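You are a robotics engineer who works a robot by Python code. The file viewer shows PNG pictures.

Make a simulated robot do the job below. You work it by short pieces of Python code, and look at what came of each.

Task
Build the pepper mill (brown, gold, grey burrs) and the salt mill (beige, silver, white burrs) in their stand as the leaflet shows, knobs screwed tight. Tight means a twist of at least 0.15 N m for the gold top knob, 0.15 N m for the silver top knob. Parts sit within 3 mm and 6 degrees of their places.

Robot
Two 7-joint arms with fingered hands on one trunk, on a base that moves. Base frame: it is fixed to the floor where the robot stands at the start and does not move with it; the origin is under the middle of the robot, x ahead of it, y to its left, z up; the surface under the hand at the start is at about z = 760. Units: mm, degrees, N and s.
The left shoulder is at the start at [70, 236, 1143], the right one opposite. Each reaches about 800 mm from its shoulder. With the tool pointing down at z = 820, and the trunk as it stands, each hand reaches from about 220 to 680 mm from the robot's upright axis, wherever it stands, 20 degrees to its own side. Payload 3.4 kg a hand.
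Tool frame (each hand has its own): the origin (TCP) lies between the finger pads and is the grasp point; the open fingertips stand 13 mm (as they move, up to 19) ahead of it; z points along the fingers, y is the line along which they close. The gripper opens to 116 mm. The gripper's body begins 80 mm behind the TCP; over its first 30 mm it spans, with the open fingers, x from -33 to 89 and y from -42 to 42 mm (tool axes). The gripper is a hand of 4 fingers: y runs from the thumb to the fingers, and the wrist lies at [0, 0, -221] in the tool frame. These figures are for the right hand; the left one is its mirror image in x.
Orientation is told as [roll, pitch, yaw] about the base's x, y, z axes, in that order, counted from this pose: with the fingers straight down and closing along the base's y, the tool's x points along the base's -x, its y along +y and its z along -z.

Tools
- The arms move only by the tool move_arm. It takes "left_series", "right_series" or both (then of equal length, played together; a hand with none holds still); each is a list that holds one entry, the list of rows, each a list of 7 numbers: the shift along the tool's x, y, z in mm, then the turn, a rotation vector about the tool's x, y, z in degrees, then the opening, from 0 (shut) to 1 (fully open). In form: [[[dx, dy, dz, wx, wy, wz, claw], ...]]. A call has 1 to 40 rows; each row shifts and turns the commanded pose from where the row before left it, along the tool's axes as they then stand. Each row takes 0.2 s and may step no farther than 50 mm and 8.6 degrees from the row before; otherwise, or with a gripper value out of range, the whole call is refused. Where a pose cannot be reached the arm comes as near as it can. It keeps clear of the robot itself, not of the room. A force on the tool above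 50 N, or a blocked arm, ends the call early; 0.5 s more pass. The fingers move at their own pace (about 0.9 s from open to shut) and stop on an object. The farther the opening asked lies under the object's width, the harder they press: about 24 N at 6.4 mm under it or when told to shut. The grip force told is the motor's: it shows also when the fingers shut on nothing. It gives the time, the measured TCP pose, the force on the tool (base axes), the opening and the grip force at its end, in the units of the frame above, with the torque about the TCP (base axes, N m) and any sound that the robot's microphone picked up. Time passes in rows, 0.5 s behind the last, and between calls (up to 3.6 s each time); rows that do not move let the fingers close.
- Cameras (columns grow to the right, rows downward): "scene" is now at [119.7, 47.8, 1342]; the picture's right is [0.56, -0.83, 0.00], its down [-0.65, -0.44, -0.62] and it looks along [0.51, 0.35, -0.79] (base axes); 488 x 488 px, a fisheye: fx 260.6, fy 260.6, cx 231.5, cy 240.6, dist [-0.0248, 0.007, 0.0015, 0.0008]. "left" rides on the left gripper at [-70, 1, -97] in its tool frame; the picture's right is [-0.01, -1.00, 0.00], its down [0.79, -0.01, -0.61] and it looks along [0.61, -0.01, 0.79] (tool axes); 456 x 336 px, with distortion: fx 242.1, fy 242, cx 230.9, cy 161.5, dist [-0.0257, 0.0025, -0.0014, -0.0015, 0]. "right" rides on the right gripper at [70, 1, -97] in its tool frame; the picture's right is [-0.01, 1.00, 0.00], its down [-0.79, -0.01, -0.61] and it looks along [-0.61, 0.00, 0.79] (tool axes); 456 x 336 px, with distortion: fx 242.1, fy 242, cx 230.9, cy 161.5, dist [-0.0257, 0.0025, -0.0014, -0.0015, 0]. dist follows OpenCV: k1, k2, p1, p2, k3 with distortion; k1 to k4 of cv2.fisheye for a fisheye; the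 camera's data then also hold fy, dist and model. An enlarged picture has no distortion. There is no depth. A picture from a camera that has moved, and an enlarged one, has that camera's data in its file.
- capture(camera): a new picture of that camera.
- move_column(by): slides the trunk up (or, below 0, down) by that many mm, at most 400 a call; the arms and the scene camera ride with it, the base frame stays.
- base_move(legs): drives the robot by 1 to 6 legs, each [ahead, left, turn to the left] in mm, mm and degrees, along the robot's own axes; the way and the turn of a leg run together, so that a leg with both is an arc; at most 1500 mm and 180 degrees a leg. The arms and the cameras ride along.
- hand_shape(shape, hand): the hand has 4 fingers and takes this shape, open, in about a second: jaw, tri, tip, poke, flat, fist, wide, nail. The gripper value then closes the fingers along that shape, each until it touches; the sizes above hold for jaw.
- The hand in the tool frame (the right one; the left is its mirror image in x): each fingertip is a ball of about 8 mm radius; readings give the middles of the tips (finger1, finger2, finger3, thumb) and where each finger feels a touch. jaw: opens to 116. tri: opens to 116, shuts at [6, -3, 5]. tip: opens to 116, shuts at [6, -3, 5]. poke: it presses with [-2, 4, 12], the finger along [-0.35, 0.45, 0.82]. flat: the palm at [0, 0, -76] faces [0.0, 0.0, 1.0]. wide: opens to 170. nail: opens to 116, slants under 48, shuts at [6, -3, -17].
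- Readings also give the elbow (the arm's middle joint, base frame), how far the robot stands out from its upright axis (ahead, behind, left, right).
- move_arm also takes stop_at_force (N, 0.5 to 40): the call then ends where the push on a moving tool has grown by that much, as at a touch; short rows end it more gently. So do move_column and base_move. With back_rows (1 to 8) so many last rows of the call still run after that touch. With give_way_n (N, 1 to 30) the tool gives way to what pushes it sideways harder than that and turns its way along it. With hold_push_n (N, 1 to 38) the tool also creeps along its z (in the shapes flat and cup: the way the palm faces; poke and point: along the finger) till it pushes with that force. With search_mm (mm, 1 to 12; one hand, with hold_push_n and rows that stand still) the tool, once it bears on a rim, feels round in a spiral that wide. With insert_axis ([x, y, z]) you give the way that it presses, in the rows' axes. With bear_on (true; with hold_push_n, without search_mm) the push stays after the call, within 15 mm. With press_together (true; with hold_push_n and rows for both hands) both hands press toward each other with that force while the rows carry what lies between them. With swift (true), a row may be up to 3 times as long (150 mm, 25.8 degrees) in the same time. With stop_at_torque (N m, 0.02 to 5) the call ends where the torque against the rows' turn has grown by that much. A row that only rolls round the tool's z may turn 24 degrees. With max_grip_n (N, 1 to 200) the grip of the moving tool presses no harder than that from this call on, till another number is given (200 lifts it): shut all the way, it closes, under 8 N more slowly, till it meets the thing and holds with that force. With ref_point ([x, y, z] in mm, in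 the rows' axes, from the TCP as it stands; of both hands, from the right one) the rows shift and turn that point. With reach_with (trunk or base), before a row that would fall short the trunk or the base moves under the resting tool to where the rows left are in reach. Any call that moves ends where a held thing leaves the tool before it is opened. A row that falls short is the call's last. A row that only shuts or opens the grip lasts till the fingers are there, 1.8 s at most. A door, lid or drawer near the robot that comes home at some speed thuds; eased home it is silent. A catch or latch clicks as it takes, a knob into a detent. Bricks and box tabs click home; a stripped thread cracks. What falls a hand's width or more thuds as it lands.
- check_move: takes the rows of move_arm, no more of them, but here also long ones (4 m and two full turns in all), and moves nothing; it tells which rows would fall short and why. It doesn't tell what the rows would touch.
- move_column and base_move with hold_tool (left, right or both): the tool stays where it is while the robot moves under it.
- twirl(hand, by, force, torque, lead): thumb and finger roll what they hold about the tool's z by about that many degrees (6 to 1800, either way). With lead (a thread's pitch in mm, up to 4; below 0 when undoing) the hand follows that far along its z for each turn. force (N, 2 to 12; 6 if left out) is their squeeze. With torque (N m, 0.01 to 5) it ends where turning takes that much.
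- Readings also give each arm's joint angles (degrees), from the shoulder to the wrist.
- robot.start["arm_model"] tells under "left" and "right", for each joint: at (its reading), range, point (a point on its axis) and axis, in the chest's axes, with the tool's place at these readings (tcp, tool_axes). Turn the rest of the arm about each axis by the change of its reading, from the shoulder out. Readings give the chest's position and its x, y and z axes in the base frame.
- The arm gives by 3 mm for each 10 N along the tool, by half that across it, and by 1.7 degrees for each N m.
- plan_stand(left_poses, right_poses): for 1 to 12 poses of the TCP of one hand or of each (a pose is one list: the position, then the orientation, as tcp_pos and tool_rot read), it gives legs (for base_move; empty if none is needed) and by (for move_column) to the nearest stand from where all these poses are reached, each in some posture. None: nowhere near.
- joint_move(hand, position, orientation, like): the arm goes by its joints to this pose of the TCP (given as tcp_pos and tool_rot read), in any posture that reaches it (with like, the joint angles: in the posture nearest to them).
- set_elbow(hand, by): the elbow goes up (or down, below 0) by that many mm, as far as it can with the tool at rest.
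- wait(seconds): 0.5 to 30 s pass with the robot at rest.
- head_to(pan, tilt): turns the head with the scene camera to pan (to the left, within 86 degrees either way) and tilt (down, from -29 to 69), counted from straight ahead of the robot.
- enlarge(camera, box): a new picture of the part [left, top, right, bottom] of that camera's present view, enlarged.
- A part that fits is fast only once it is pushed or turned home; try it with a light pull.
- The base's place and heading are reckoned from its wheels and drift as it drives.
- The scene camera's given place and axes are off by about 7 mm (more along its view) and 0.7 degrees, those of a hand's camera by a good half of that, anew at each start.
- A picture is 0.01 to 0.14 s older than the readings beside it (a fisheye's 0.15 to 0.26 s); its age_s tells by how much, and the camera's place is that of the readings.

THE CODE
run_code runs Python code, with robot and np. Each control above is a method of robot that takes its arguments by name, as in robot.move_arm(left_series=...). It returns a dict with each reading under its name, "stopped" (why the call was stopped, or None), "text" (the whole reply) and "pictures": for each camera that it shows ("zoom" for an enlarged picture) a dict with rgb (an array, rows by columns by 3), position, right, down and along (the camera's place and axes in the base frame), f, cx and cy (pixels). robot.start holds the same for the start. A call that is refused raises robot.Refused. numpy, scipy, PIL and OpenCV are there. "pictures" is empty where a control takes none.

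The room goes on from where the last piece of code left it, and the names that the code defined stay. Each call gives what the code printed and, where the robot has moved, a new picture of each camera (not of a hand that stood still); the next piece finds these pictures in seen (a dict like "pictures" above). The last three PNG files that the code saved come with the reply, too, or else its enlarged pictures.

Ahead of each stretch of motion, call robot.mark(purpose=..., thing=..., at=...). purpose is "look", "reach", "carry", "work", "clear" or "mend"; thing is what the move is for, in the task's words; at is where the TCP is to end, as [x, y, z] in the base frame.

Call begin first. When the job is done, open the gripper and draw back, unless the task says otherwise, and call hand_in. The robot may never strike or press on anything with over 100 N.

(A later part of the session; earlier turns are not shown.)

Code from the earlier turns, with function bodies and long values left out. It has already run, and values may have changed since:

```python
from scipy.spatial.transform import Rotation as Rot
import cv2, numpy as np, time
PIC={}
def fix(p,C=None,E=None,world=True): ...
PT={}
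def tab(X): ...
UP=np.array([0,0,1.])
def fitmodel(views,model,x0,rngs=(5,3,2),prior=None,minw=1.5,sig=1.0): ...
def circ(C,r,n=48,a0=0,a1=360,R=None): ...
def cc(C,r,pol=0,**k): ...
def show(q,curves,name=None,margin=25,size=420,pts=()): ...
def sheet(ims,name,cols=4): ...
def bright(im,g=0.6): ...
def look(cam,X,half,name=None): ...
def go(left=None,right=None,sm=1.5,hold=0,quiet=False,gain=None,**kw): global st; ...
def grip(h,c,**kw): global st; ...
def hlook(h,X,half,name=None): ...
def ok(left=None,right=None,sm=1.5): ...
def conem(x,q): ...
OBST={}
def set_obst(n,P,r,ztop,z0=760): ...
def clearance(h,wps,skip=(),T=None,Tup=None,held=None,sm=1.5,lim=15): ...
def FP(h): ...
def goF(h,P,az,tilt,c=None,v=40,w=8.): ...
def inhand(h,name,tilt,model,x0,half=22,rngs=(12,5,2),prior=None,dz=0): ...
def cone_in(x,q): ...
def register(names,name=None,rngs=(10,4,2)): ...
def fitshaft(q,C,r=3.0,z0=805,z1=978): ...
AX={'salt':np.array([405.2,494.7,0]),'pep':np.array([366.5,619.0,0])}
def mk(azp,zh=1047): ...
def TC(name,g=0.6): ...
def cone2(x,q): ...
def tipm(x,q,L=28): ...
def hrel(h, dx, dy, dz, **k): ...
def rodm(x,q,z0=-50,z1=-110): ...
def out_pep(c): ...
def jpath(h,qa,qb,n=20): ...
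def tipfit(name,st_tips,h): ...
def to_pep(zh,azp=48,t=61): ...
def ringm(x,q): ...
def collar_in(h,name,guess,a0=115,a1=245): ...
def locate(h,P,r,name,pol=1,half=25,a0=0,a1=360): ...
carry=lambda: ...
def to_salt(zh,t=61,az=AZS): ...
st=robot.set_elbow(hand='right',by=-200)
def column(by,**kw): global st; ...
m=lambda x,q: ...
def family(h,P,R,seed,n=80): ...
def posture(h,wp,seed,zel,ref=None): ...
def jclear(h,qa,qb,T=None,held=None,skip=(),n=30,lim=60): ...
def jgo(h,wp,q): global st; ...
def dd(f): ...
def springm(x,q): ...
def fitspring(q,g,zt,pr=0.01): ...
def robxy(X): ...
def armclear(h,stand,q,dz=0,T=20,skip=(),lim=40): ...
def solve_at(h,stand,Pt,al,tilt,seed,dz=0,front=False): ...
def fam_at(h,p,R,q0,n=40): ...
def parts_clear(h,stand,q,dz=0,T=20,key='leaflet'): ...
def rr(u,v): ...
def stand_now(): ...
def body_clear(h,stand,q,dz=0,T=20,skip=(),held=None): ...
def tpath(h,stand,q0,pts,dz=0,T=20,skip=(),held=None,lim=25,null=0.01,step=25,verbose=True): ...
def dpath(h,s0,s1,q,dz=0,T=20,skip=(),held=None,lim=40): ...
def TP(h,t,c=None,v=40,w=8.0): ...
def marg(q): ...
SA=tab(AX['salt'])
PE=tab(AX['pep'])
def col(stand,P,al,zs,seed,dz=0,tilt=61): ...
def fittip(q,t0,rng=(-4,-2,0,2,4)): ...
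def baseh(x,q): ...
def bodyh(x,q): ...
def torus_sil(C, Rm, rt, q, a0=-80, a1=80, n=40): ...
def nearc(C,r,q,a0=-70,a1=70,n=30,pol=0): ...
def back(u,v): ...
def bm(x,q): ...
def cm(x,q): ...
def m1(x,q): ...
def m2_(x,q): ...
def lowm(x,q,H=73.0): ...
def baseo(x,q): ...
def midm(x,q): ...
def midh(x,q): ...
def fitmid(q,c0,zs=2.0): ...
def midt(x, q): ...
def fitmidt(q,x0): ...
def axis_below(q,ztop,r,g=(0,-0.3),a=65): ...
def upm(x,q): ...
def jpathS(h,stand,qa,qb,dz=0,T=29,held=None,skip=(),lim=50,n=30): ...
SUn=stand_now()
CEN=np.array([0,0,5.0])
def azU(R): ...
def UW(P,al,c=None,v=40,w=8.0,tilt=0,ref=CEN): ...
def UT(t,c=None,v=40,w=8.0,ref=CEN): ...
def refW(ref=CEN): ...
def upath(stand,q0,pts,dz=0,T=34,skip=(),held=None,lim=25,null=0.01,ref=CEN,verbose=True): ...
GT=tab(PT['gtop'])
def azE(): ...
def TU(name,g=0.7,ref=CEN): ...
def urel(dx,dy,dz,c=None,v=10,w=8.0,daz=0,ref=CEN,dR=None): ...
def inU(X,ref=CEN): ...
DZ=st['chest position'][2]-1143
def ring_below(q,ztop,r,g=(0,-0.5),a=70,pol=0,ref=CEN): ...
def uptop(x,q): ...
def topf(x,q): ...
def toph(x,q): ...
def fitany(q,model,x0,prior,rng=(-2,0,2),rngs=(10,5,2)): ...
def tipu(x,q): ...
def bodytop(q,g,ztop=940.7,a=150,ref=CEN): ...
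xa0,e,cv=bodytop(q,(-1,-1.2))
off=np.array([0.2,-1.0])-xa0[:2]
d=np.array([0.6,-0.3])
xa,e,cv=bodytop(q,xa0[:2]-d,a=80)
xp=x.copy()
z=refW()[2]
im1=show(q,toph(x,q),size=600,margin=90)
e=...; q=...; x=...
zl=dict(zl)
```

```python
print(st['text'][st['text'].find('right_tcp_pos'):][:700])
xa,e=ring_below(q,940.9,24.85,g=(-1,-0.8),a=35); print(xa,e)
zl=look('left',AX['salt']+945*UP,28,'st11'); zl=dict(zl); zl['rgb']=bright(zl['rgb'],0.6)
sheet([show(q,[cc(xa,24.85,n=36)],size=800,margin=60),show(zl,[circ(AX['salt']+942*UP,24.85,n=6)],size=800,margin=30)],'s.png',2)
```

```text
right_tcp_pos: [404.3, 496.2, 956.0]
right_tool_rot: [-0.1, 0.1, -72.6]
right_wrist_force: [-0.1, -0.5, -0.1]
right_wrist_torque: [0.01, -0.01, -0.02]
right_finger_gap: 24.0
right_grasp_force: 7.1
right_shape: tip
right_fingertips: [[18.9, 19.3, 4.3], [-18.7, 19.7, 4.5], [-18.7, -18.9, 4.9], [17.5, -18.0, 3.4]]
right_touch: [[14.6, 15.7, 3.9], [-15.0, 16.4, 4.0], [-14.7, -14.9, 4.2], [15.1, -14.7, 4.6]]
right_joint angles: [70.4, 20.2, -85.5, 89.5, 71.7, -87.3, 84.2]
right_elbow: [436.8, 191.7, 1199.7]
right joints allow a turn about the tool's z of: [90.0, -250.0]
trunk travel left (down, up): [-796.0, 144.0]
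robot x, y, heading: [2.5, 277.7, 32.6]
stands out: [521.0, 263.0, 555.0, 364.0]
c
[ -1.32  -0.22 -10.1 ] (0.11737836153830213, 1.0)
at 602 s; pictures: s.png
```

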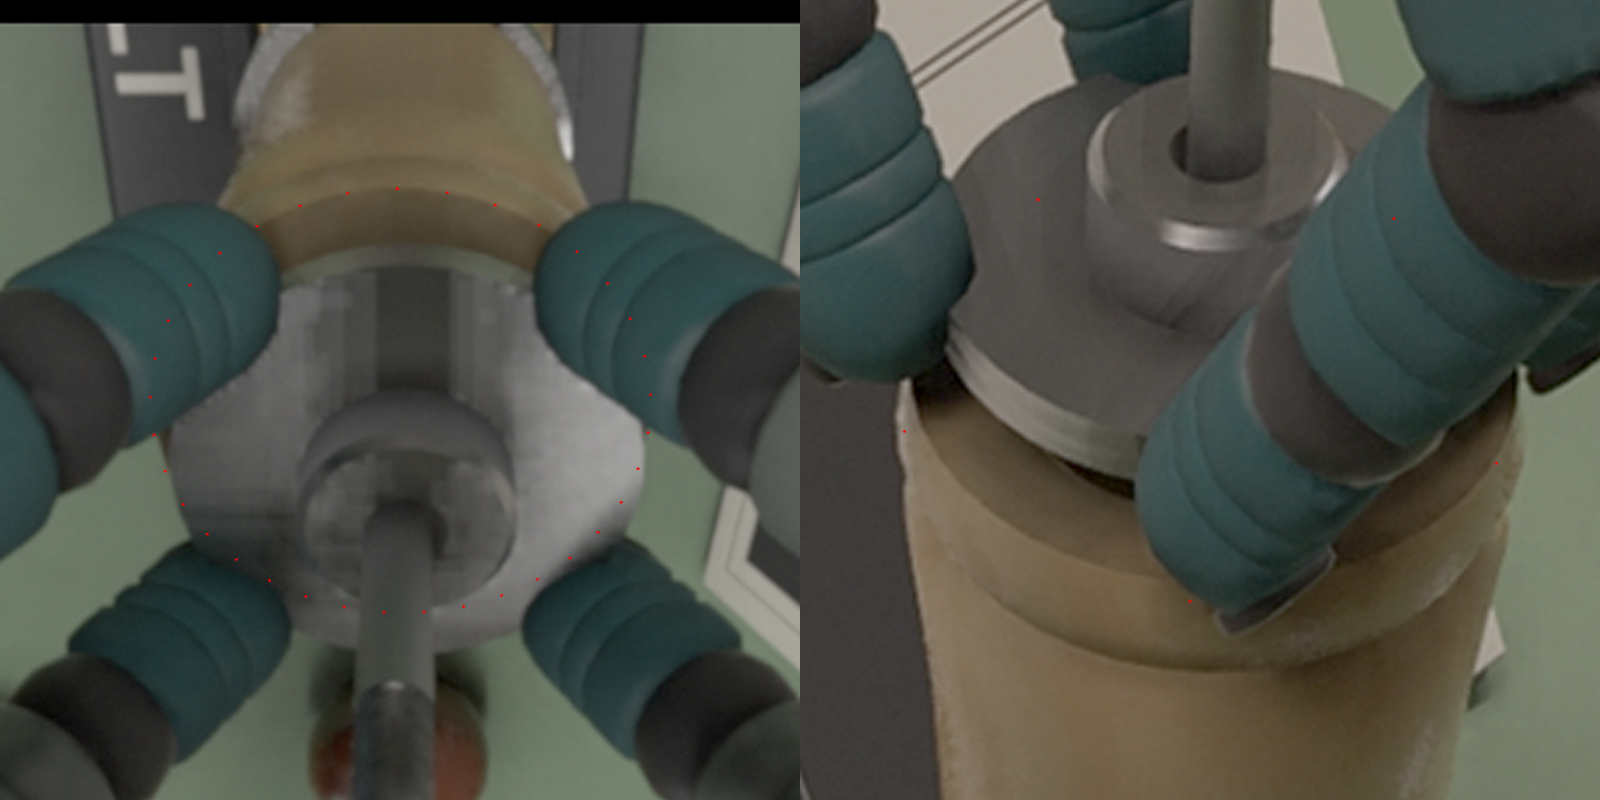

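```python
go(right=[urel(-0.5,0.5,-4,v=4)],stop_at_force=4)
print(refW())
robot.mark(purpose='clear',thing='silver top plate',at=[float(v) for v in UT((SA[0],SA[1],1010,90,0))['p']])
grip('right',0.42)
hlook('right',refW()-5*UP,40,'st9'); q=TU('st9',0.7)
x,e=fitany(q,lambda x,q:toph(x,q)[1:],[-0.7,-0.7,943-refW()[2],0,0],[9,9,4,10,10],rng=(-0.5,0.5),rngs=(20,8,4,2)); print(x,e,'disc mid',x[2]+refW()[2])
zl=look('left',AX['salt']+940*UP,32,'st10'); zl=dict(zl); zl['rgb']=bright(zl['rgb'],0.6)
sheet([show(q,toph(x,q),size=700,margin=90),show(zl,[circ(AX['salt']+942*UP,24.85,n=6)],size=700,margin=50)],'s.png',2)
```

```text
right meas-cmd [ 0.8  -1.25  0.13] [-0.02  0.14 -0.08]
right [404.3 495.9 956. ] az,tilt,roll [170.84   0.22  -0.2 ] F [-0.9, 0.4, -0.6] T [-0.01, 0.03, 0.02] gap 23.7 grip 7.0 q [70, 20, -85, 90, 72, -87, 84] elb [436.8, 191.7, 1199.7]
t 603.6 stopped: stopped in row 3 (right hand): the force on the tool changed by as much as was asked; the commanded pose now lies on the row's line, as far along as the tool got ['right_touch: [[14.8, 15.1, 3.8], [-14.8, 16.2, 3.6], [-15.5, -15.5, 5.2], [13.9, -15.2, 5.0]]', "right joints allow a turn about the tool's z of: [90.0, -250.0]", "stopped in row 3 (right hand): the force on the tool changed by as much as was asked; the commanded pose now lies on the row's line, as far along as the tool got"]
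[405.86 494.09 950.9 ]
right [404.3 495.9 955.9] az,tilt,roll [152.4    0.14  -0.1 ] F [-0.4, 0.7, -0.2] T [-0.01, -0.03, 0.02] gap 50.1 grip 0.1 q [70, 20, -85, 90, 72, -87, 84] elb [436.8, 191.7, 1199.7]
t 604.8 stopped: None ["right joints allow a turn about the tool's z of: [90.0, -250.0]"]
[[19.4, 31.6, 3.6], [-18.9, 32.8, 3.3], [-18.3, -32.3, 4.2], [18.4, -32.8, 4.3]]
[-0.22  0.62 -7.18 -0.09 -0.36] (0.24390846272740313, 0.91) disc mid 943.7191860280005
at 605 s; pictures: scene, right, s.png
```

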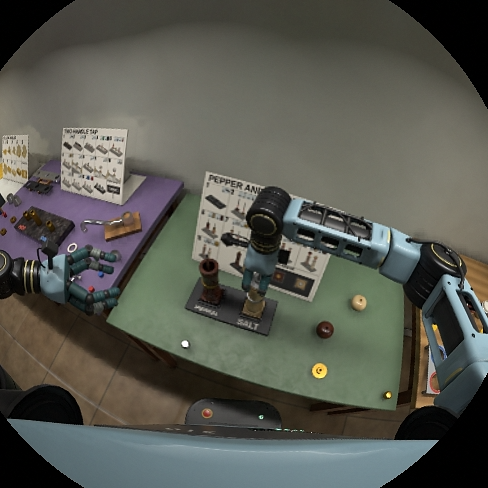

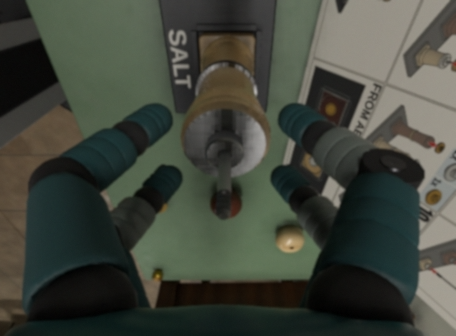

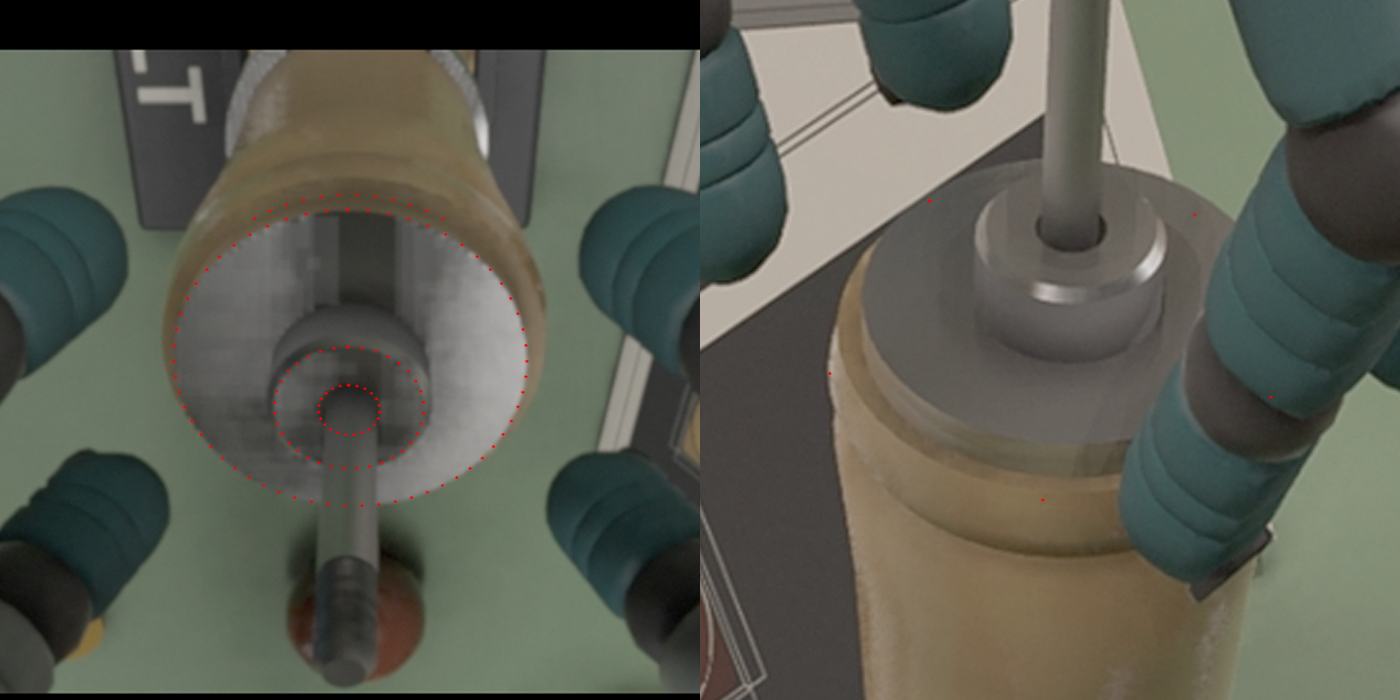

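```python
set_obst('salttop',AX['salt'],22,946,941); set_obst('salthub',AX['salt'],10,954,941)
s_=tab(refW()); qR=st['right_joint angles']
P1=[(s_[0],s_[1],992,90,0),(s_[0]-10,s_[1]-25,1015,90,0),(150,410,960,88,0),(GT[0]+5,GT[1]+12,830,86,0),(GT[0],GT[1],795,86,0)]
upath(SUn,qR,P1+[(GT[0],GT[1],768.5,86)],dz=DZ,T=32)
wr=[UT(P1[0],0.42,v=30),UT(P1[1],0.42,v=30),UT(P1[2],0.42,v=42),UT(P1[3],0.42,v=42),UT(P1[4],0.42,v=20)]
d=clearance('right',wr,lim=30)
if ok(right=wr) and d>1.5:
    robot.mark(purpose='reach',thing='gold top plate',at=[float(v) for v in UT((GT[0],GT[1],768.5,86,0))['p']])
    go(right=wr)
    hlook('right',PT['gtop']-8*UP,36,'gt1'); q=TU('gt1',0.6)
    c0=inU(PT['gtop']-10*UP); print(c0)
    x,e=fitany(q,toph,np.r_[c0,0,0],[9,9,4,0.2,0.2]); print(x,e)
    if e[1]>0.75:
        d=x[:2]-[-0.6,-0.6]
        go(right=[urel(d[0],d[1],x[2]+8,v=18),urel(d[0],d[1],x[2]-0.5,v=6)],stop_at_force=2)
        print(refW())
        hlook('right',refW(),36,'gt2'); q=TU('gt2',0.6)
        x,e=fitany(q,toph,[-0.6,-0.6,-1.2,0,0],[9,9,4,0.2,0.2]); print(x,e)
    show(q,toph(x,q),'s.png',size=700,margin=110,pts=[np.zeros(3)]);
```

```text
[211, 518, 992, 90, 0] [74, 20, -84, 91, 75, -91, 84] err 0 marg 24 elb [154, 218, 1221]
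   [201, 493, 1015, 90, 0] [76, 26, -83, 99, 78, -93, 87] err 0 marg 22 elb [155, 192, 1231]
   [150, 410, 960, 88, 0] [69, 44, -89, 120, 71, -86, 93] err 0 marg 23 elb [128, 107, 1216]
   [87, 294, 830, 86, 0] [52, 63, -100, 125, 47, -67, 92] err 0 marg 18 elb [57, 24, 1195]
   [82, 282, 795, 86, 0] [47, 62, -102, 120, 43, -62, 92] err 0 marg 21 elb [52, 25, 1183]
   [82, 282, 768, 86, 0] [44, 59, -102, 115, 41, -59, 92] err 0 marg 26 elb [52, 34, 1170]
   clear {'gtop': (7, 5.0), 'saltshaft': (18, 0.5), 'salttop': (24, -0.5), 'table': (0, 5.0)}
right clearance {'saltup': (7.0, 0.0), 'salttop': (7.6, 0.0), 'gtop': (15.5, 13.0), 'saltshaft': (16.4, 3.25), 'salthub': (18.7, 0.0), 'table': (27.0, 13.0)} of 13
13 rows: every row is in reach
right meas-cmd [ 1.94  1.02 -0.6 ] [ 0.15 -0.17  0.44]
right [354.6 233.7 799.4] az,tilt,roll [40.76  0.22  0.2 ] F [0.1, 0.2, -0.5] T [-0.01, -0.02, 0.0] gap 49.6 grip 0.0 q [47, 63, -101, 121, 42, -62, 92] elb [402.6, -23.2, 1179.8]
t 608.6 stopped: None ["right joints allow a turn about the tool's z of: [90.0, -280.0]"]
[ -0.26   1.07 -27.36]
[ -0.93   1.57 -26.68   0.35  -0.01] (0.18156634010630252, 0.9696969696969697)
right meas-cmd [ 0.39 -0.24 -0.  ] [0.05 0.01 0.22]
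right [352.  232.1 773.2] az,tilt,roll [59.2   0.14  0.1 ] F [0.5, -1.4, 3.0] T [0.03, 0.1, 0.0] gap 48.8 grip 0.0 q [44, 60, -101, 116, 41, -59, 92] elb [399.8, -15.9, 1165.0]
t 610.6 stopped: stopped in row 4 (right hand): the force on the tool changed by as much as was asked; the commanded pose now lies on the row's line, as far along as the tool got ['right_touch: [-, -, -, [18.4, -35.2, 14.6]]', "right joints allow a turn about the tool's z of: [90.0, -290.0]", "stopped in row 4 (right hand): the force on the tool changed by as much as was asked; the commanded pose now lies on the row's line, as far along as the tool got"]
[351.01 230.12 768.2 ]
[-0.9  -0.83 -1.07  0.07 -0.03] (0.27670844034635156, 0.9621212121212122)
at 611 s; pictures: scene, right, s.png
```

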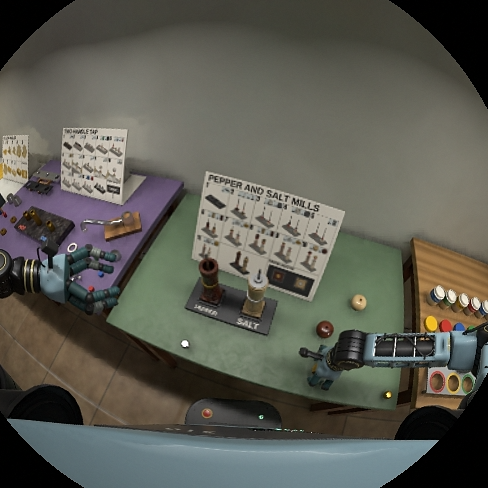

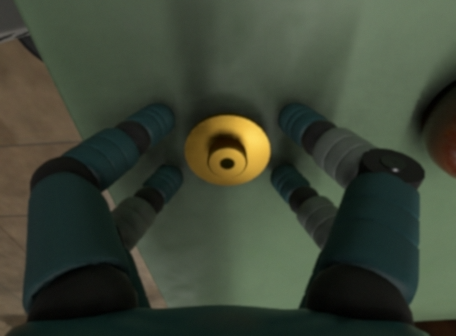

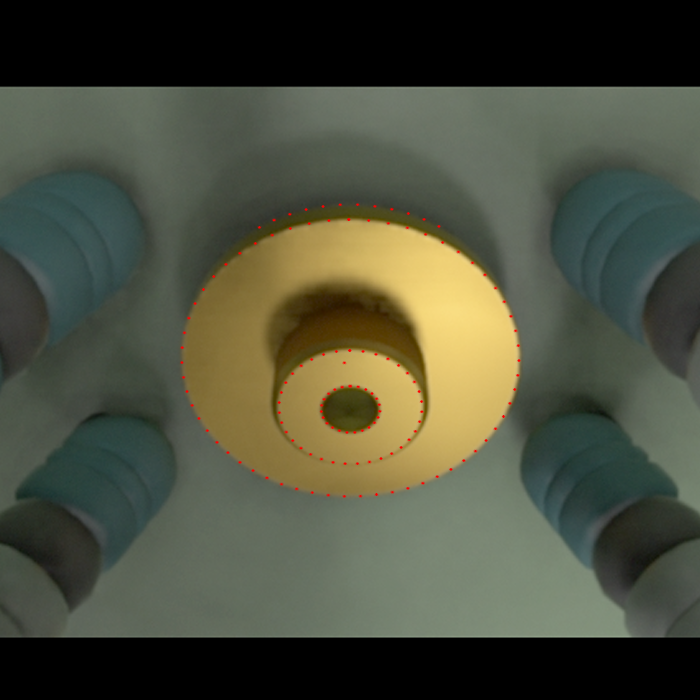

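```python
qR=st['right_joint angles']; b_=tab(refW())
Pc=[(b_[0],b_[1]+3,800,86,0),(120,430,960,92,0),(150,560,1040,97,0),(PE[0]-14,PE[1]-20,1054,100,0),(PE[0],PE[1],1052,100,0)]
upath(SUn,qR,Pc,dz=DZ,T=21,held=[(0,22)],skip=('gtop','table'))
wr=[UT(Pc[0],v=15),UT(Pc[1],v=42),UT(Pc[2],v=42),UT(Pc[3],v=35),UT(Pc[4],v=15)]
good=ok(right=wr)
grip('right',0.1,max_grip_n=7)
hlook('right',refW(),36,'gt3'); q=TU('gt3',0.6)
x,e=fitany(q,toph,[-0.6,-0.6,-1.8,0,0],[9,9,4,10,10],rng=(-0.5,0.5)); print(x,e); xp=x
show(q,toph(x,q),'s2.png',size=500,margin=100,pts=[np.zeros(3)])
if good and st['right_grasp_force']>4 and abs(x[3])<4 and abs(x[4])<4 and x[2]>-3.0:
    robot.mark(purpose='carry',thing='gold top plate',at=[float(v) for v in UT((PE[0],PE[1],950,100,0))['p']])
    OBST.pop('gtop',None)
    go(right=[UT(Pc[0],v=15),UT(Pc[1],v=42),UT(Pc[2],v=42),UT(Pc[3],v=35),UT(Pc[4],v=15)])
    hlook('right',refW()-40*UP,55,'gt5'); q=TU('gt5',0.6)
    x,e=fitany(q,toph,xp,[9,9,4,10,10],rng=(-0.5,0.5)); print(x,e); xp=x
    t0=inU(AX['pep']+993.5*UP); print(t0)
    xa0,e,cv=bodytop(q,t0[:2]); print(xa0,e)
    show(q,toph(xp,q)+cv+[cc([xa0[0],xa0[1],t0[2]],2.05,n=12)],'s.png',size=1000,margin=30);
```

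```text
[81, 285, 800, 86, 0] [46, 62, -99, 121, 43, -63, 91] err 0 marg 23 elb [49, 24, 1182]
   [120, 430, 960, 92, 0] [64, 39, -85, 122, 67, -91, 94] err 0 marg 18 elb [127, 125, 1192]
   [150, 560, 1040, 97, 0] [78, 13, -82, 95, 79, -97, 89] err 0 marg 18 elb [155, 257, 1237]
   [196, 629, 1054, 100, 0] [83, -3, -83, 67, 81, -94, 74] err 0 marg 19 elb [138, 330, 1263]
   [210, 649, 1052, 100, 0] [84, -9, -84, 55, 81, -93, 69] err 0 marg 14 elb [125, 356, 1268]
   clear {}
17 rows: every row is in reach
right [351.  233.6 774.5] az,tilt,roll [40.76  0.22  0.2 ] F [0.1, 0.8, 1.1] T [0.0, -0.02, -0.01] gap 23.3 grip 7.0 q [44, 60, -101, 116, 41, -60, 92] elb [400.8, -13.6, 1167.3]
t 611.4 stopped: None ['right_touch: [[12.7, 18.1, 4.9], [-15.9, 18.7, 7.3], [-16.4, -16.8, 6.3], [16.5, -15.8, 5.6]]', "right joints allow a turn about the tool's z of: [90.0, -290.0]"]
[[19.6, 20.9, 4.8], [-19.0, 22.4, 5.2], [-18.9, -21.5, 5.6], [17.8, -19.6, 4.8]]
[-1.42 -1.02 -2.5   0.25  0.17] (0.45628009813165993, 0.8923076923076924)
right meas-cmd [ 1.43 -0.02  0.5 ] [-0.18 -0.09 -0.16]
right [ 364.4  621.3 1057.5] az,tilt,roll [-62.4   0.2  -0. ] F [-0.3, -1.1, -0.1] T [0.01, 0.0, -0.03] gap 22.2 grip 7.1 q [82, -9, -78, 57, 76, -96, 70] elb [372.9, 315.7, 1255.2]
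t 616.4 stopped: None ['right_touch: [[15.9, 16.3, 4.1], [-15.1, 16.5, 5.6], [-14.3, -16.1, 3.9], [15.8, -14.1, 4.2]]', "right joints allow a turn about the tool's z of: [100.0, -240.0]"]
[-1.13 -1.06 -2.29  0.16  0.11] (0.4075058840104937, 0.8257575757575758)
[  0.35   0.63 -58.75]
[  -1.7    -1.01 -111.55] (0.6469649490806819, 0.625)
at 616 s; pictures: scene, right, s2.png, s.png
```

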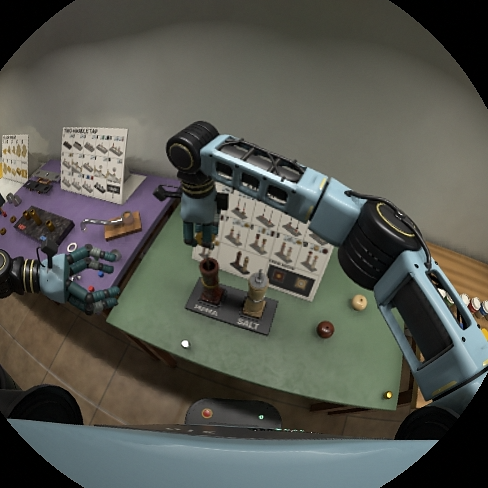

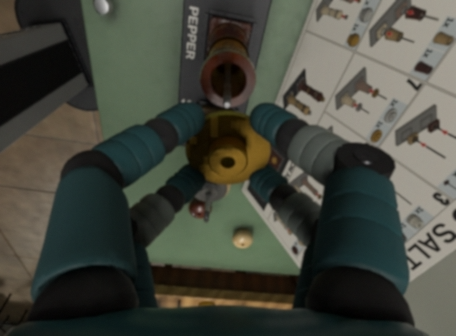

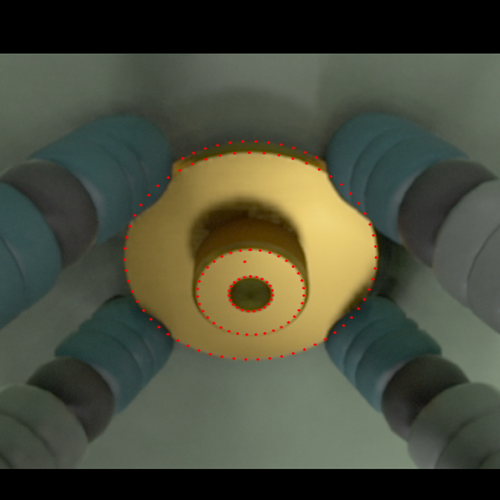

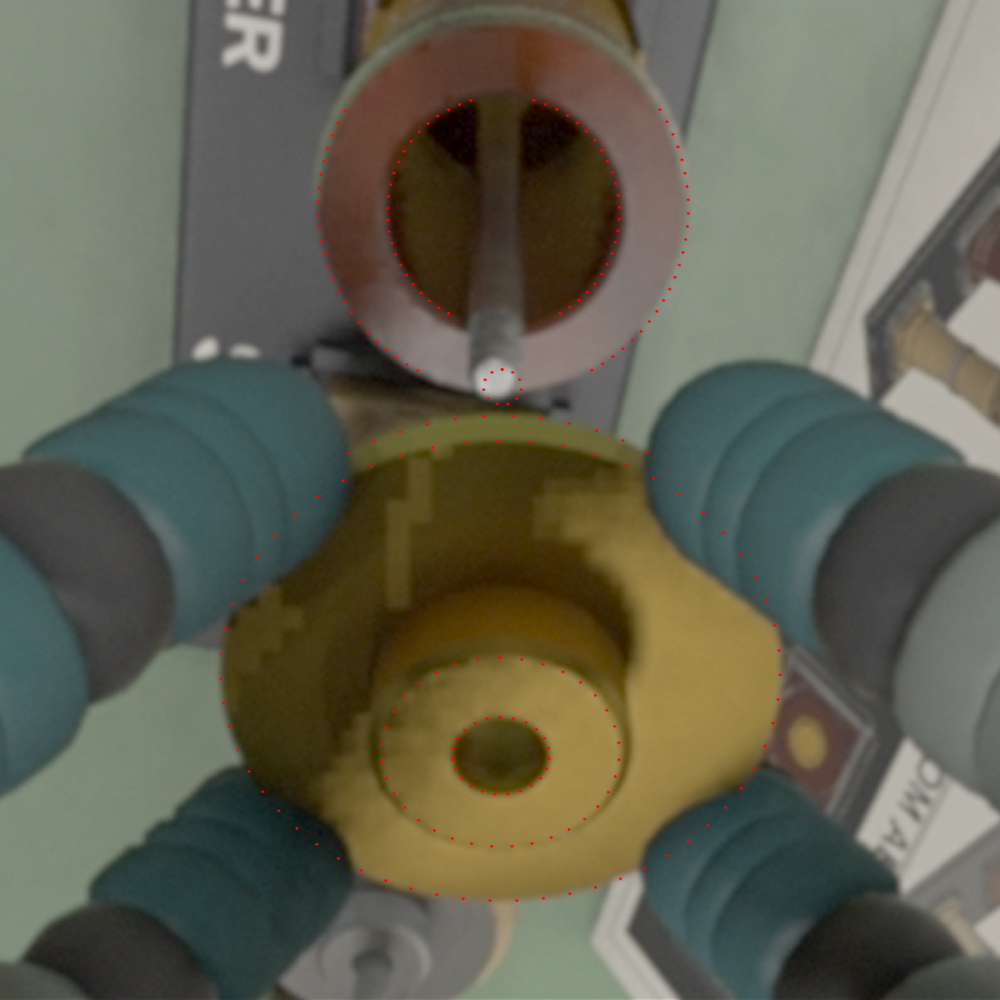

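```python
def bore(q,g,ztop=940.7,a=80,ref=CEN):
    zt=ztop-refW(ref)[2]
    m=lambda x,q:[cc(np.array(x[:3])-1.3*UP,15.68,1,a0=15,a1=a,n=24),cc(np.array(x[:3])-1.3*UP,15.68,1,a0=-a,a1=-15,n=24)]
    x,e=fitany(q,m,[g[0],g[1],zt],[9,9,0.05],rng=(-1.5,0,1.5),rngs=(8,4,2)); return x,e,m(x,q)
xa0,e,_=bore(q,(-1.7,-1)); print(xa0,e)
off=np.array([-0.95,-0.35])-xa0[:2]
z=refW()[2]; d=np.array([0.2,0.7])
go(right=[urel(d[0],d[1],-22,v=25),urel(d[0],d[1],1007.3-z,v=18)])
hlook('right',refW()-35*UP,55,'gt6'); q=TU('gt6',0.6)
xa,e,cv=bore(q,xa0[:2]-d); print(xa,e)
x,e2=fitany(q,toph,xp,[9,9,4,10,10],rng=(0,)); print(x,e2); xp=x
d=xa[:2]+off-xp[:2]; print('d',d)
show(q,toph(xp,q)+cv,'s2.png',size=700,margin=30)
if e[1]>0.6 and np.abs(d).max()<2.2:
    go(right=[urel(d[0],d[1],-2,v=6),urel(d[0],d[1],-13,v=7),urel(d[0],d[1],-30,v=14)],stop_at_force=2)
    print(refW())
    hlook('right',refW()-15*UP,50,'gt7'); q=TU('gt7',0.6)
    x,e=fitany(q,lambda x,q:toph(x,q)[1:],xp,[9,9,4,10,10],rng=(0,)); print(x,e); xp=x
    xa,e=ring_below(q,940.7,24.85,g=(-1,-0.8),a=35); print(xa,e)
    show(q,toph(x,q)+[cc(xa,24.85,n=24)],'s.png',size=700,margin=30);
```

```text
[  -1.56   -1.27 -111.55] (0.4589840288766892, 0.7708333333333334)
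right meas-cmd [ 0.33 -0.76 -0.4 ] [-0.09 -0.05 -0.08]
right [ 363.3  620.4 1011.9] az,tilt,roll [-62.4   0.2  -0. ] F [0.1, 0.2, -0.2] T [0.03, 0.0, -0.01] gap 22.1 grip 7.3 q [78, -9, -82, 56, 75, -92, 69] elb [369.7, 314.2, 1236.0]
t 617.8 stopped: None ['right_touch: [[15.0, 16.6, 4.0], [-14.1, 16.0, 4.6], [-14.3, -16.5, 5.4], [16.1, -14.0, 4.4]]', "right joints allow a turn about the tool's z of: [100.0, -240.0]"]
[ -0.88  -2.25 -66.5 ] (0.9011934563600419, 0.5416666666666666)
[-1.2  -0.99 -2.51  0.21  0.1 ] (0.4976412543880122, 0.8787878787878788)
d [ 0.93 -0.34]
at 618 s; pictures: scene, right, s2.png
```

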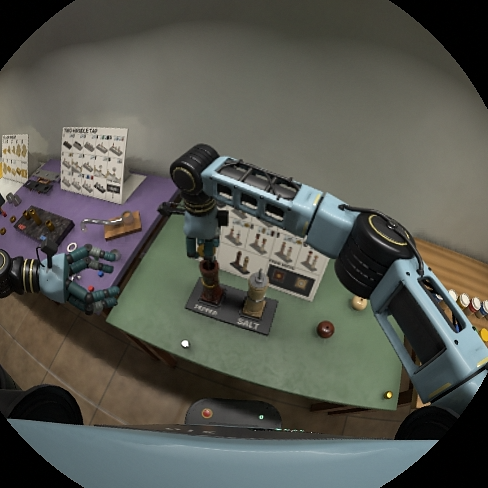

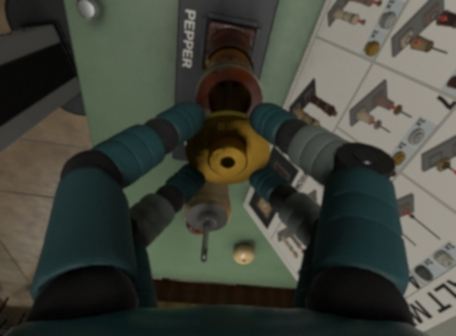

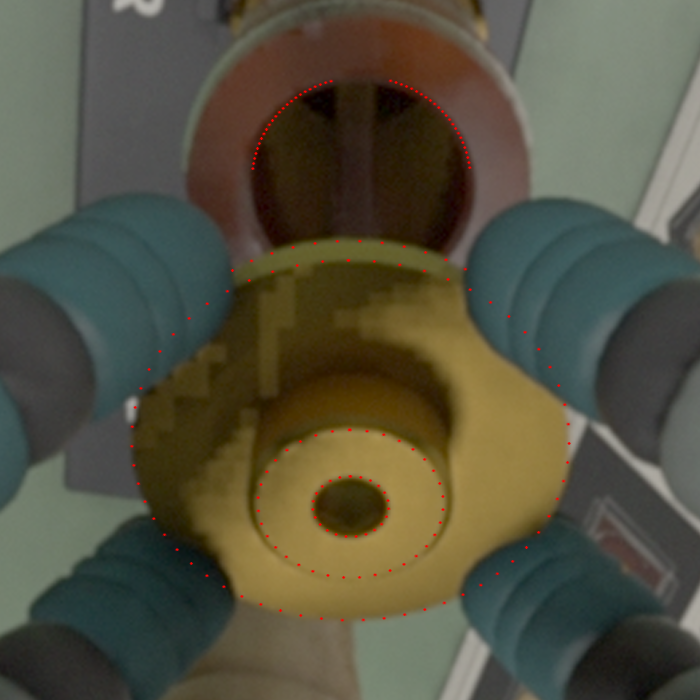

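```python
z=refW()[2]
go(right=[urel(0.2,-0.2,-2,v=7),urel(0.2,-0.2,-13,v=7),urel(0.0,-0.3,956-z,v=22),urel(0.0,-0.3,948-z,v=7)],stop_at_force=2)
print(refW())
hlook('right',refW()-5*UP,45,'gt7'); q=TU('gt7',0.6)
x,e=fitany(q,lambda x,q:toph(x,q)[1:],xp,[9,9,4,10,10],rng=(0,),rngs=(16,8,4,2)); print(x,e,'disc mid',x[2]+refW()[2]); xp=x
im1=show(q,toph(x,q),size=600,margin=90)
if refW()[2]<954:
    robot.mark(purpose='clear',thing='gold top plate',at=[float(v) for v in UT((PE[0],PE[1],1010,100,0))['p']])
    grip('right',0.42)
    hlook('right',refW()-5*UP,40,'gt9'); q=TU('gt9',0.6)
    x,e=fitany(q,lambda x,q:toph(x,q)[1:],[-0.9,-0.7,943-refW()[2],0,0],[9,9,4,10,10],rng=(-1,0,1),rngs=(20,8,4,2)); print(x,e,'disc mid',x[2]+refW()[2])
zl=look('left',AX['pep']+940*UP,32,'gt10'); zl=dict(zl); zl['rgb']=bright(zl['rgb'],0.6)
sheet([im1,show(q,toph(x,q),size=600,margin=90),show(zl,[circ(AX['pep']+942*UP,24.85,n=6)],size=600,margin=50)],'s.png',3)
```

```text
right meas-cmd [ 0.08 -0.41 -0.  ] [-0.07 -0.03 -0.06]
right [363.4 620.7 956.5] az,tilt,roll [-62.4   0.2  -0. ] F [0.1, 0.0, -0.1] T [0.0, -0.01, -0.01] gap 22.2 grip 6.6 q [73, -10, -85, 52, 71, -86, 67] elb [360.7, 314.7, 1210.2]
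t 621.1 stopped: stopped in row 7 (right hand): the force on the tool changed by as much as was asked; the commanded pose now lies on the row's line, as far along as the tool got ['right_touch: [[14.5, 15.7, 3.5], [-14.9, 16.5, 5.8], [-13.6, -16.2, 3.4], [15.4, -14.0, 4.2]]', "right joints allow a turn about the tool's z of: [110.0, -240.0]", "stopped in row 7 (right hand): the force on the tool changed by as much as was asked; the commanded pose now lies on the row's line, as far along as the tool got"]
[366.87 618.67 951.5 ]
[-0.92 -0.87 -2.15  1.   -0.34] (0.4344349292994534, 0.7864077669902912) disc mid 949.3537662959375
right [363.3 620.5 956.7] az,tilt,roll [-62.4   0.2  -0. ] F [-0.3, 0.1, -0.1] T [0.01, 0.01, -0.01] gap 49.2 grip 0.0 q [73, -10, -85, 52, 71, -86, 67] elb [360.7, 314.7, 1210.2]
t 622.5 stopped: None ["right joints allow a turn about the tool's z of: [110.0, -240.0]"]
[[19.1, 32.4, 4.2], [-18.7, 33.9, 4.6], [-18.7, -31.6, 5.3], [18.1, -31.5, 4.8]]
[-0.83 -2.06 -7.62  0.21  0.3 ] (0.2994240270888927, 0.8557692307692307) disc mid 943.8819129913697
at 622 s; pictures: scene, right, s.png
```

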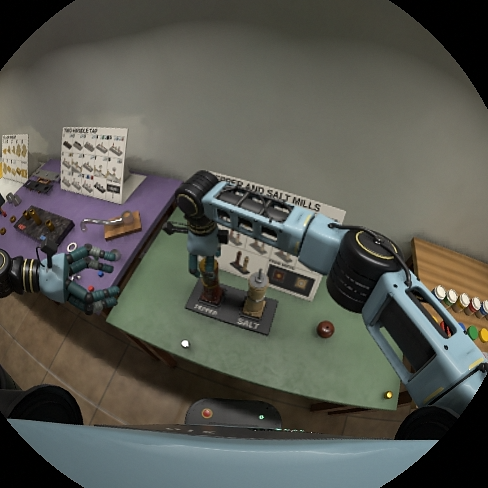

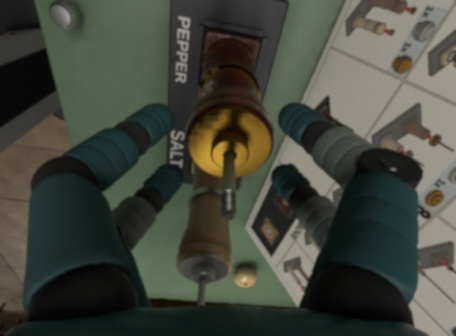

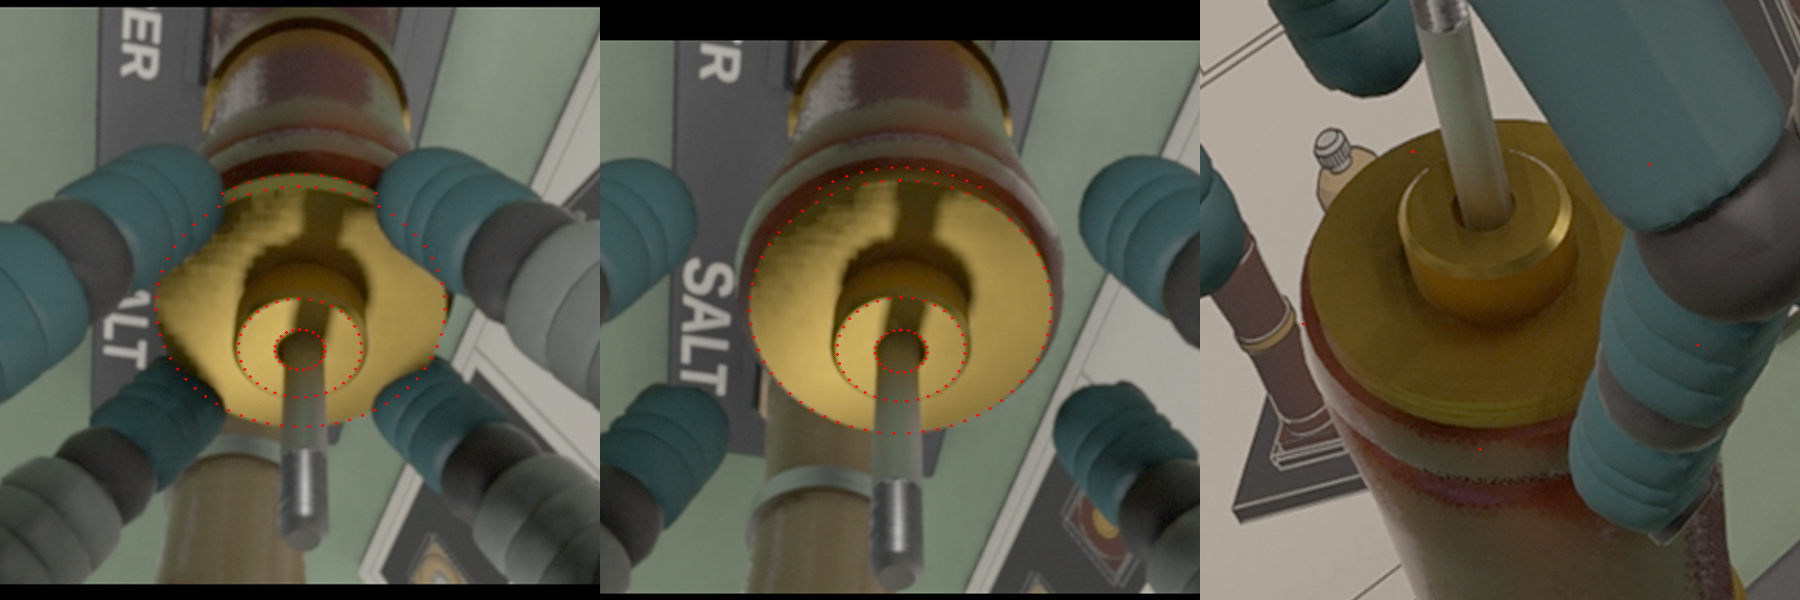

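```python
set_obst('peptop',AX['pep'],22,946,941); set_obst('pephub',AX['pep'],10,954,941)
def ellsil(C,Rm,a,b,q,a0=-180,a1=180,n=60):
    # outline of a ring-swept ellipse (ring radius Rm, semi-axes a,b) seen from the camera
    C=np.array(C,float); d=q['position']-C; D=np.linalg.norm(d); d/=D
    e1=np.cross(UP,d); e1/=np.linalg.norm(e1); e2=np.cross(d,e1); X=[];X2=[]
    for t in np.radians(np.linspace(a0,a1,n)):
        m=np.sin(t)*e1+np.cos(t)*e2; N=m
        for _ in range(2):
            nh=np.hypot(N[0],N[1]); den=np.hypot(a*nh,b*N[2])
            P=C+np.r_[N[:2]/max(nh,1e-6)*(Rm+a*a*nh/den),b*b*N[2]/den]
            v=q['position']-P; v/=np.linalg.norm(v); N=m-(m@v)*v; N/=np.linalg.norm(N)
        X.append(P); X2.append(P+0.2*N)
    return (np.array(X),np.array(X2),0)
ql_=fix(PIC['bhead_l']); ql_['rgb']=bright(ql_['rgb'],0.6); qs_=fix(PIC['bhead_s']); qs_['rgb']=bright(qs_['rgb'],0.6)
cs={}
for k,q_ in (('l',ql_),('s',qs_)):
    xx,e=fitmodel([q_],lambda x,q:[cc([x[0],x[1],797.1],3.85,1,n=24)],PT['bhead'][:2],(20,8,3),prior=np.array([9,9.])); q_['c']=xx
def headm(x,q): return [ellsil([q['c'][0],q['c'][1],x[0]],x[1],x[2],x[3],q,-125,125)]
xh,e=fitmodel([ql_,qs_],headm,[778,6,19,19],(14,6,3,2),prior=np.array([5,8,8,5])); print(xh,e,'rmax',xh[1]+xh[2],'top',xh[0]+xh[3])
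sheet([show(q_,headm(xh,q_)+[cc([q_['c'][0],q_['c'][1],797.1],3.85,n=12),cc([q_['c'][0],q_['c'][1],759.5],21,n=24)],size=600,margin=40) for q_ in (ql_,qs_)],'s.png',2)
```

```text
[778.56   8.33  18.67  18.55] (0.27351819999767657, 0.9583333333333334) rmax 26.992474504441688 top 797.1121110036671
at 622 s; pictures: s.png
```

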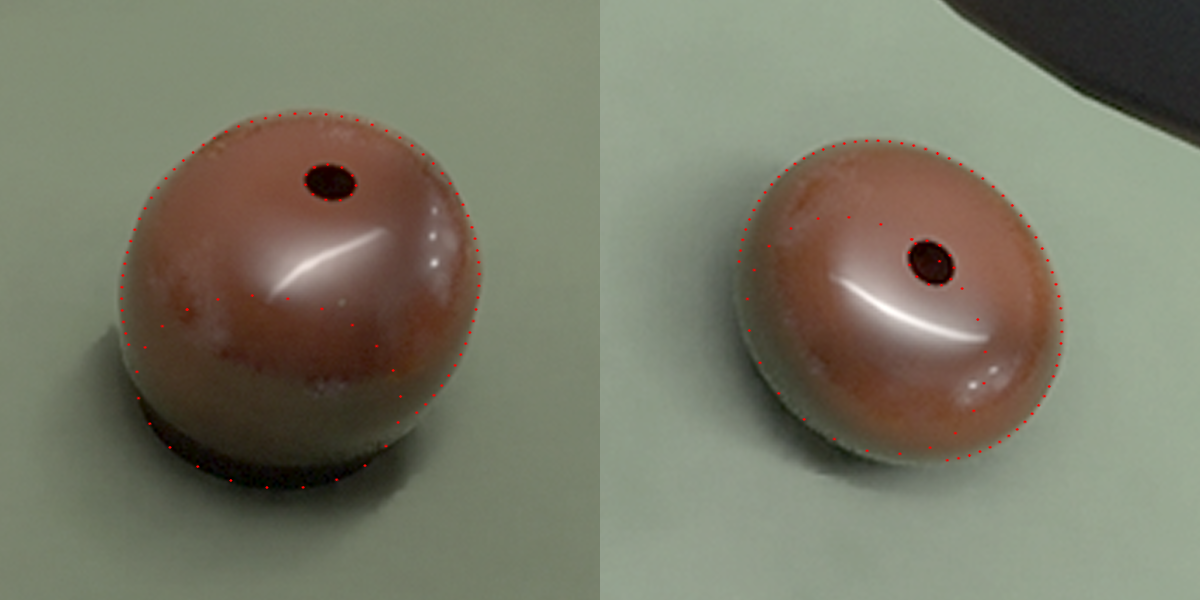

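```python
s_=tab(refW()); qR=st['right_joint angles']; YH=tab(PT['yhead'])
P1=[(s_[0],s_[1],994,100,0),(s_[0]+2,s_[1]-22,1020,99,0),(235,480,1018,90,0),(300,270,900,78,0),(YH[0]-2,YH[1]+5,835,74,0),(YH[0],YH[1],818,74,0)]
upath(SUn,qR,P1+[(YH[0],YH[1],778.5,74)],dz=DZ,T=35)
wr=[UT(P1[0],0.42,v=30),UT(P1[1],0.42,v=30),UT(P1[2],0.42,v=42),UT(P1[3],0.48,v=42),UT(P1[4],0.48,v=35),UT(P1[5],0.48,v=18)]
d=clearance('right',wr,lim=30)
def headh(x,q):
    c=np.array(x[:3]); R=Rot.from_rotvec(np.radians([x[4],x[3],0])).as_matrix(); n=R[:,2]
    return [cc(c+18.55*n,3.85,1,n=30,R=R),ellsil(c,8.5,18.7,18.55,q,n=72)]
if ok(right=wr) and d>1.5:
    robot.mark(purpose='reach',thing='beige head',at=[float(v) for v in UT((YH[0],YH[1],778.5,74,0))['p']])
    go(right=wr)
    hlook('right',PT['yhead']-18*UP,40,'yh1'); q=TU('yh1',0.8)
    c0=inU(PT['yhead']-18.55*UP); print(c0)
    x,e=fitany(q,headh,np.r_[c0,0,0],[9,9,4,0.2,0.2]); print(x,e)
    show(q,headh(x,q),'s.png',size=700,margin=70,pts=[np.zeros(3)]);
```

```text
[210, 648, 994, 100, 0] [76, -10, -83, 53, 73, -89, 67] err 0 marg 13 elb [117, 358, 1232]
   [212, 626, 1020, 99, 0] [78, -4, -82, 63, 75, -93, 71] err 0 marg 16 elb [133, 332, 1240]
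   [235, 480, 1018, 90, 0] [77, 27, -82, 94, 79, -92, 80] err 0 marg 22 elb [156, 186, 1237]
   [300, 270, 900, 78, 0] [65, 55, -86, 91, 75, -74, 64] err 0 marg 24 elb [100, 59, 1218]
   [324, 199, 835, 74, 0] [59, 55, -86, 75, 78, -64, 53] err 0 marg 43 elb [91, 58, 1199]
   [326, 194, 818, 74, 0] [57, 53, -86, 71, 78, -62, 51] err 0 marg 53 elb [92, 64, 1191]
   [326, 194, 778, 74, 0] [53, 48, -86, 62, 78, -58, 48] err 0 marg 55 elb [95, 84, 1171]
   clear {'yhead': (5, 6.0), 'saltshaft': (20, 1.9), 'pepshaft': (24, -0.5), 'table': (10, 6.0)}
right clearance {'pepup': (7.6, 0.0), 'peptop': (8.1, 0.0), 'yhead': (17.4, 18.0), 'saltshaft': (18.1, 6.75), 'pephub': (19.1, 0.0), 'pepshaft': (21.1, 2.5)} of 18
18 rows: every row is in reach
right meas-cmd [ 0.7   1.29 -0.3 ] [0.1  0.   0.24]
right [612.6 224.9 822.7] az,tilt,roll [92.   0.1  0. ] F [-0.5, 0.3, -0.3] T [-0.02, 0.0, 0.0] gap 54.7 grip 0.0 q [53, 53, -81, 72, 75, -64, 51] elb [426.7, 22.2, 1186.4]
t 627.1 stopped: None ["right joints allow a turn about the tool's z of: [120.0, -220.0]"]
[ -0.64   0.37 -39.27]
[ -1.85   1.1  -37.41  -0.11  -0.  ] (0.21552739963196016, 0.9019607843137255)
at 627 s; pictures: scene, right, s.png
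```

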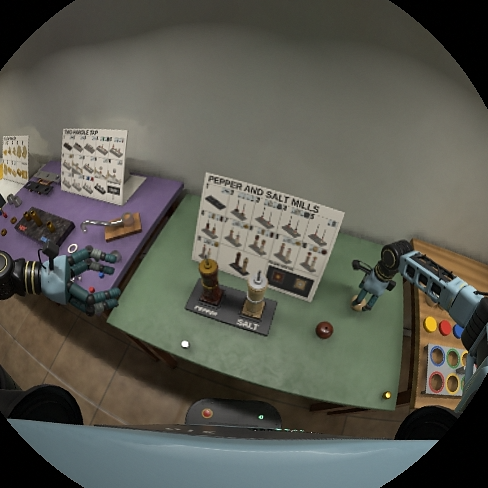

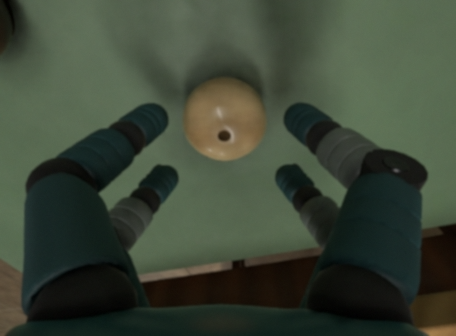

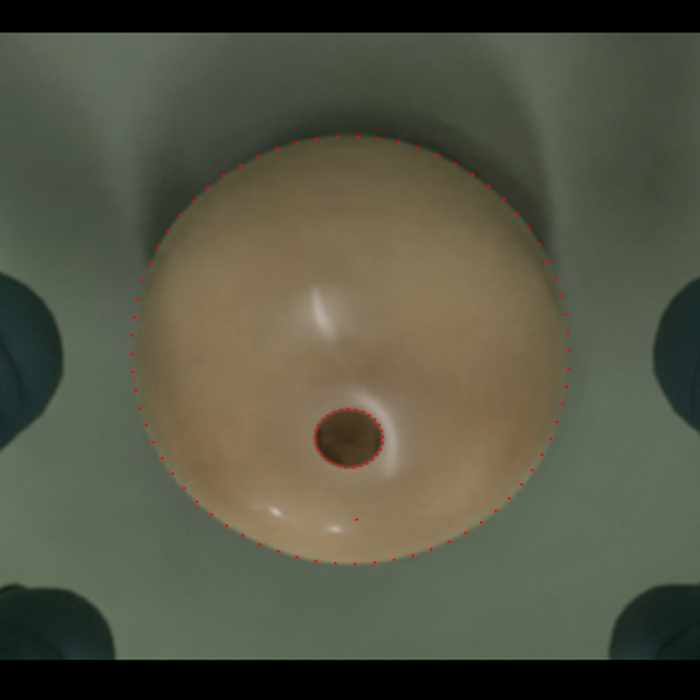

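```python
go(right=[urel(-1.7,1.6,-22,v=22),urel(-1.7,1.6,-39.6,v=14)])
print(refW())
hlook('right',refW(),42,'yh2'); q=TU('yh2',0.8)
x,e=fitany(q,headh,[-0.6,-0.5,0.5,0,0],[9,9,4,0.2,0.2]); print(x,e)
im1=show(q,headh(x,q),size=600,margin=70,pts=[np.zeros(3)])
qR=st['right_joint angles']; b_=tab(refW())
Pc=[(b_[0]-2,b_[1]+4,815,74,0),(280,350,960,82,0),(SA[0]+14,SA[1]-30,1040,89,0),(SA[0],SA[1],1030,90,0)]
HH=[(0,27)]
upath(SUn,qR,Pc,dz=DZ,T=27,held=HH,skip=('yhead','table'))
good=ok(right=[UT(t) for t in Pc])
if e[1]>0.7 and np.abs(x[:2]+0.6).max()<1.8 and good:
    x0=x.copy()
    grip('right',0.15,max_grip_n=8)
    hlook('right',refW(),42,'yh3'); q=TU('yh3',0.8)
    x,e=fitany(q,headh,x,[9,9,2,10,10],rng=(-0.7,0.7)); print(x,e)
sheet([im1,show(q,headh(x,q),size=600,margin=70,pts=[np.zeros(3)])],'s.png',2)
```

```text
right meas-cmd [ 0.29  1.8  -0.45] [0.05 0.   0.12]
right [611.  224.3 782.8] az,tilt,roll [92.   0.1  0. ] F [0.0, -0.2, 0.4] T [0.02, -0.02, 0.04] gap 54.7 grip 0.1 q [50, 49, -81, 64, 75, -59, 48] elb [422.0, 43.9, 1166.2]
t 628.3 stopped: None ["right joints allow a turn about the tool's z of: [120.0, -220.0]"]
[609.96 217.96 778.14]
[-0.26 -0.99  1.48 -0.01 -0.06] (0.504592168209066, 0.6666666666666666)
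   [323, 198, 815, 74, 0] [53, 53, -80, 72, 74, -64, 51] err 0 marg 51 elb [87, 64, 1181]
   [280, 350, 960, 82, 0] [66, 47, -78, 97, 73, -87, 71] err 0 marg 28 elb [120, 92, 1213]
   [225, 489, 1040, 89, 0] [77, 26, -79, 95, 79, -96, 83] err 0 marg 19 elb [157, 193, 1239]
   [211, 519, 1030, 90, 0] [77, 20, -81, 92, 78, -95, 85] err 0 marg 20 elb [158, 219, 1237]
   clear {'saltshaft': (10, 3.0)}
13 rows: every row is in reach
at 628 s; pictures: scene, right, s.png
```

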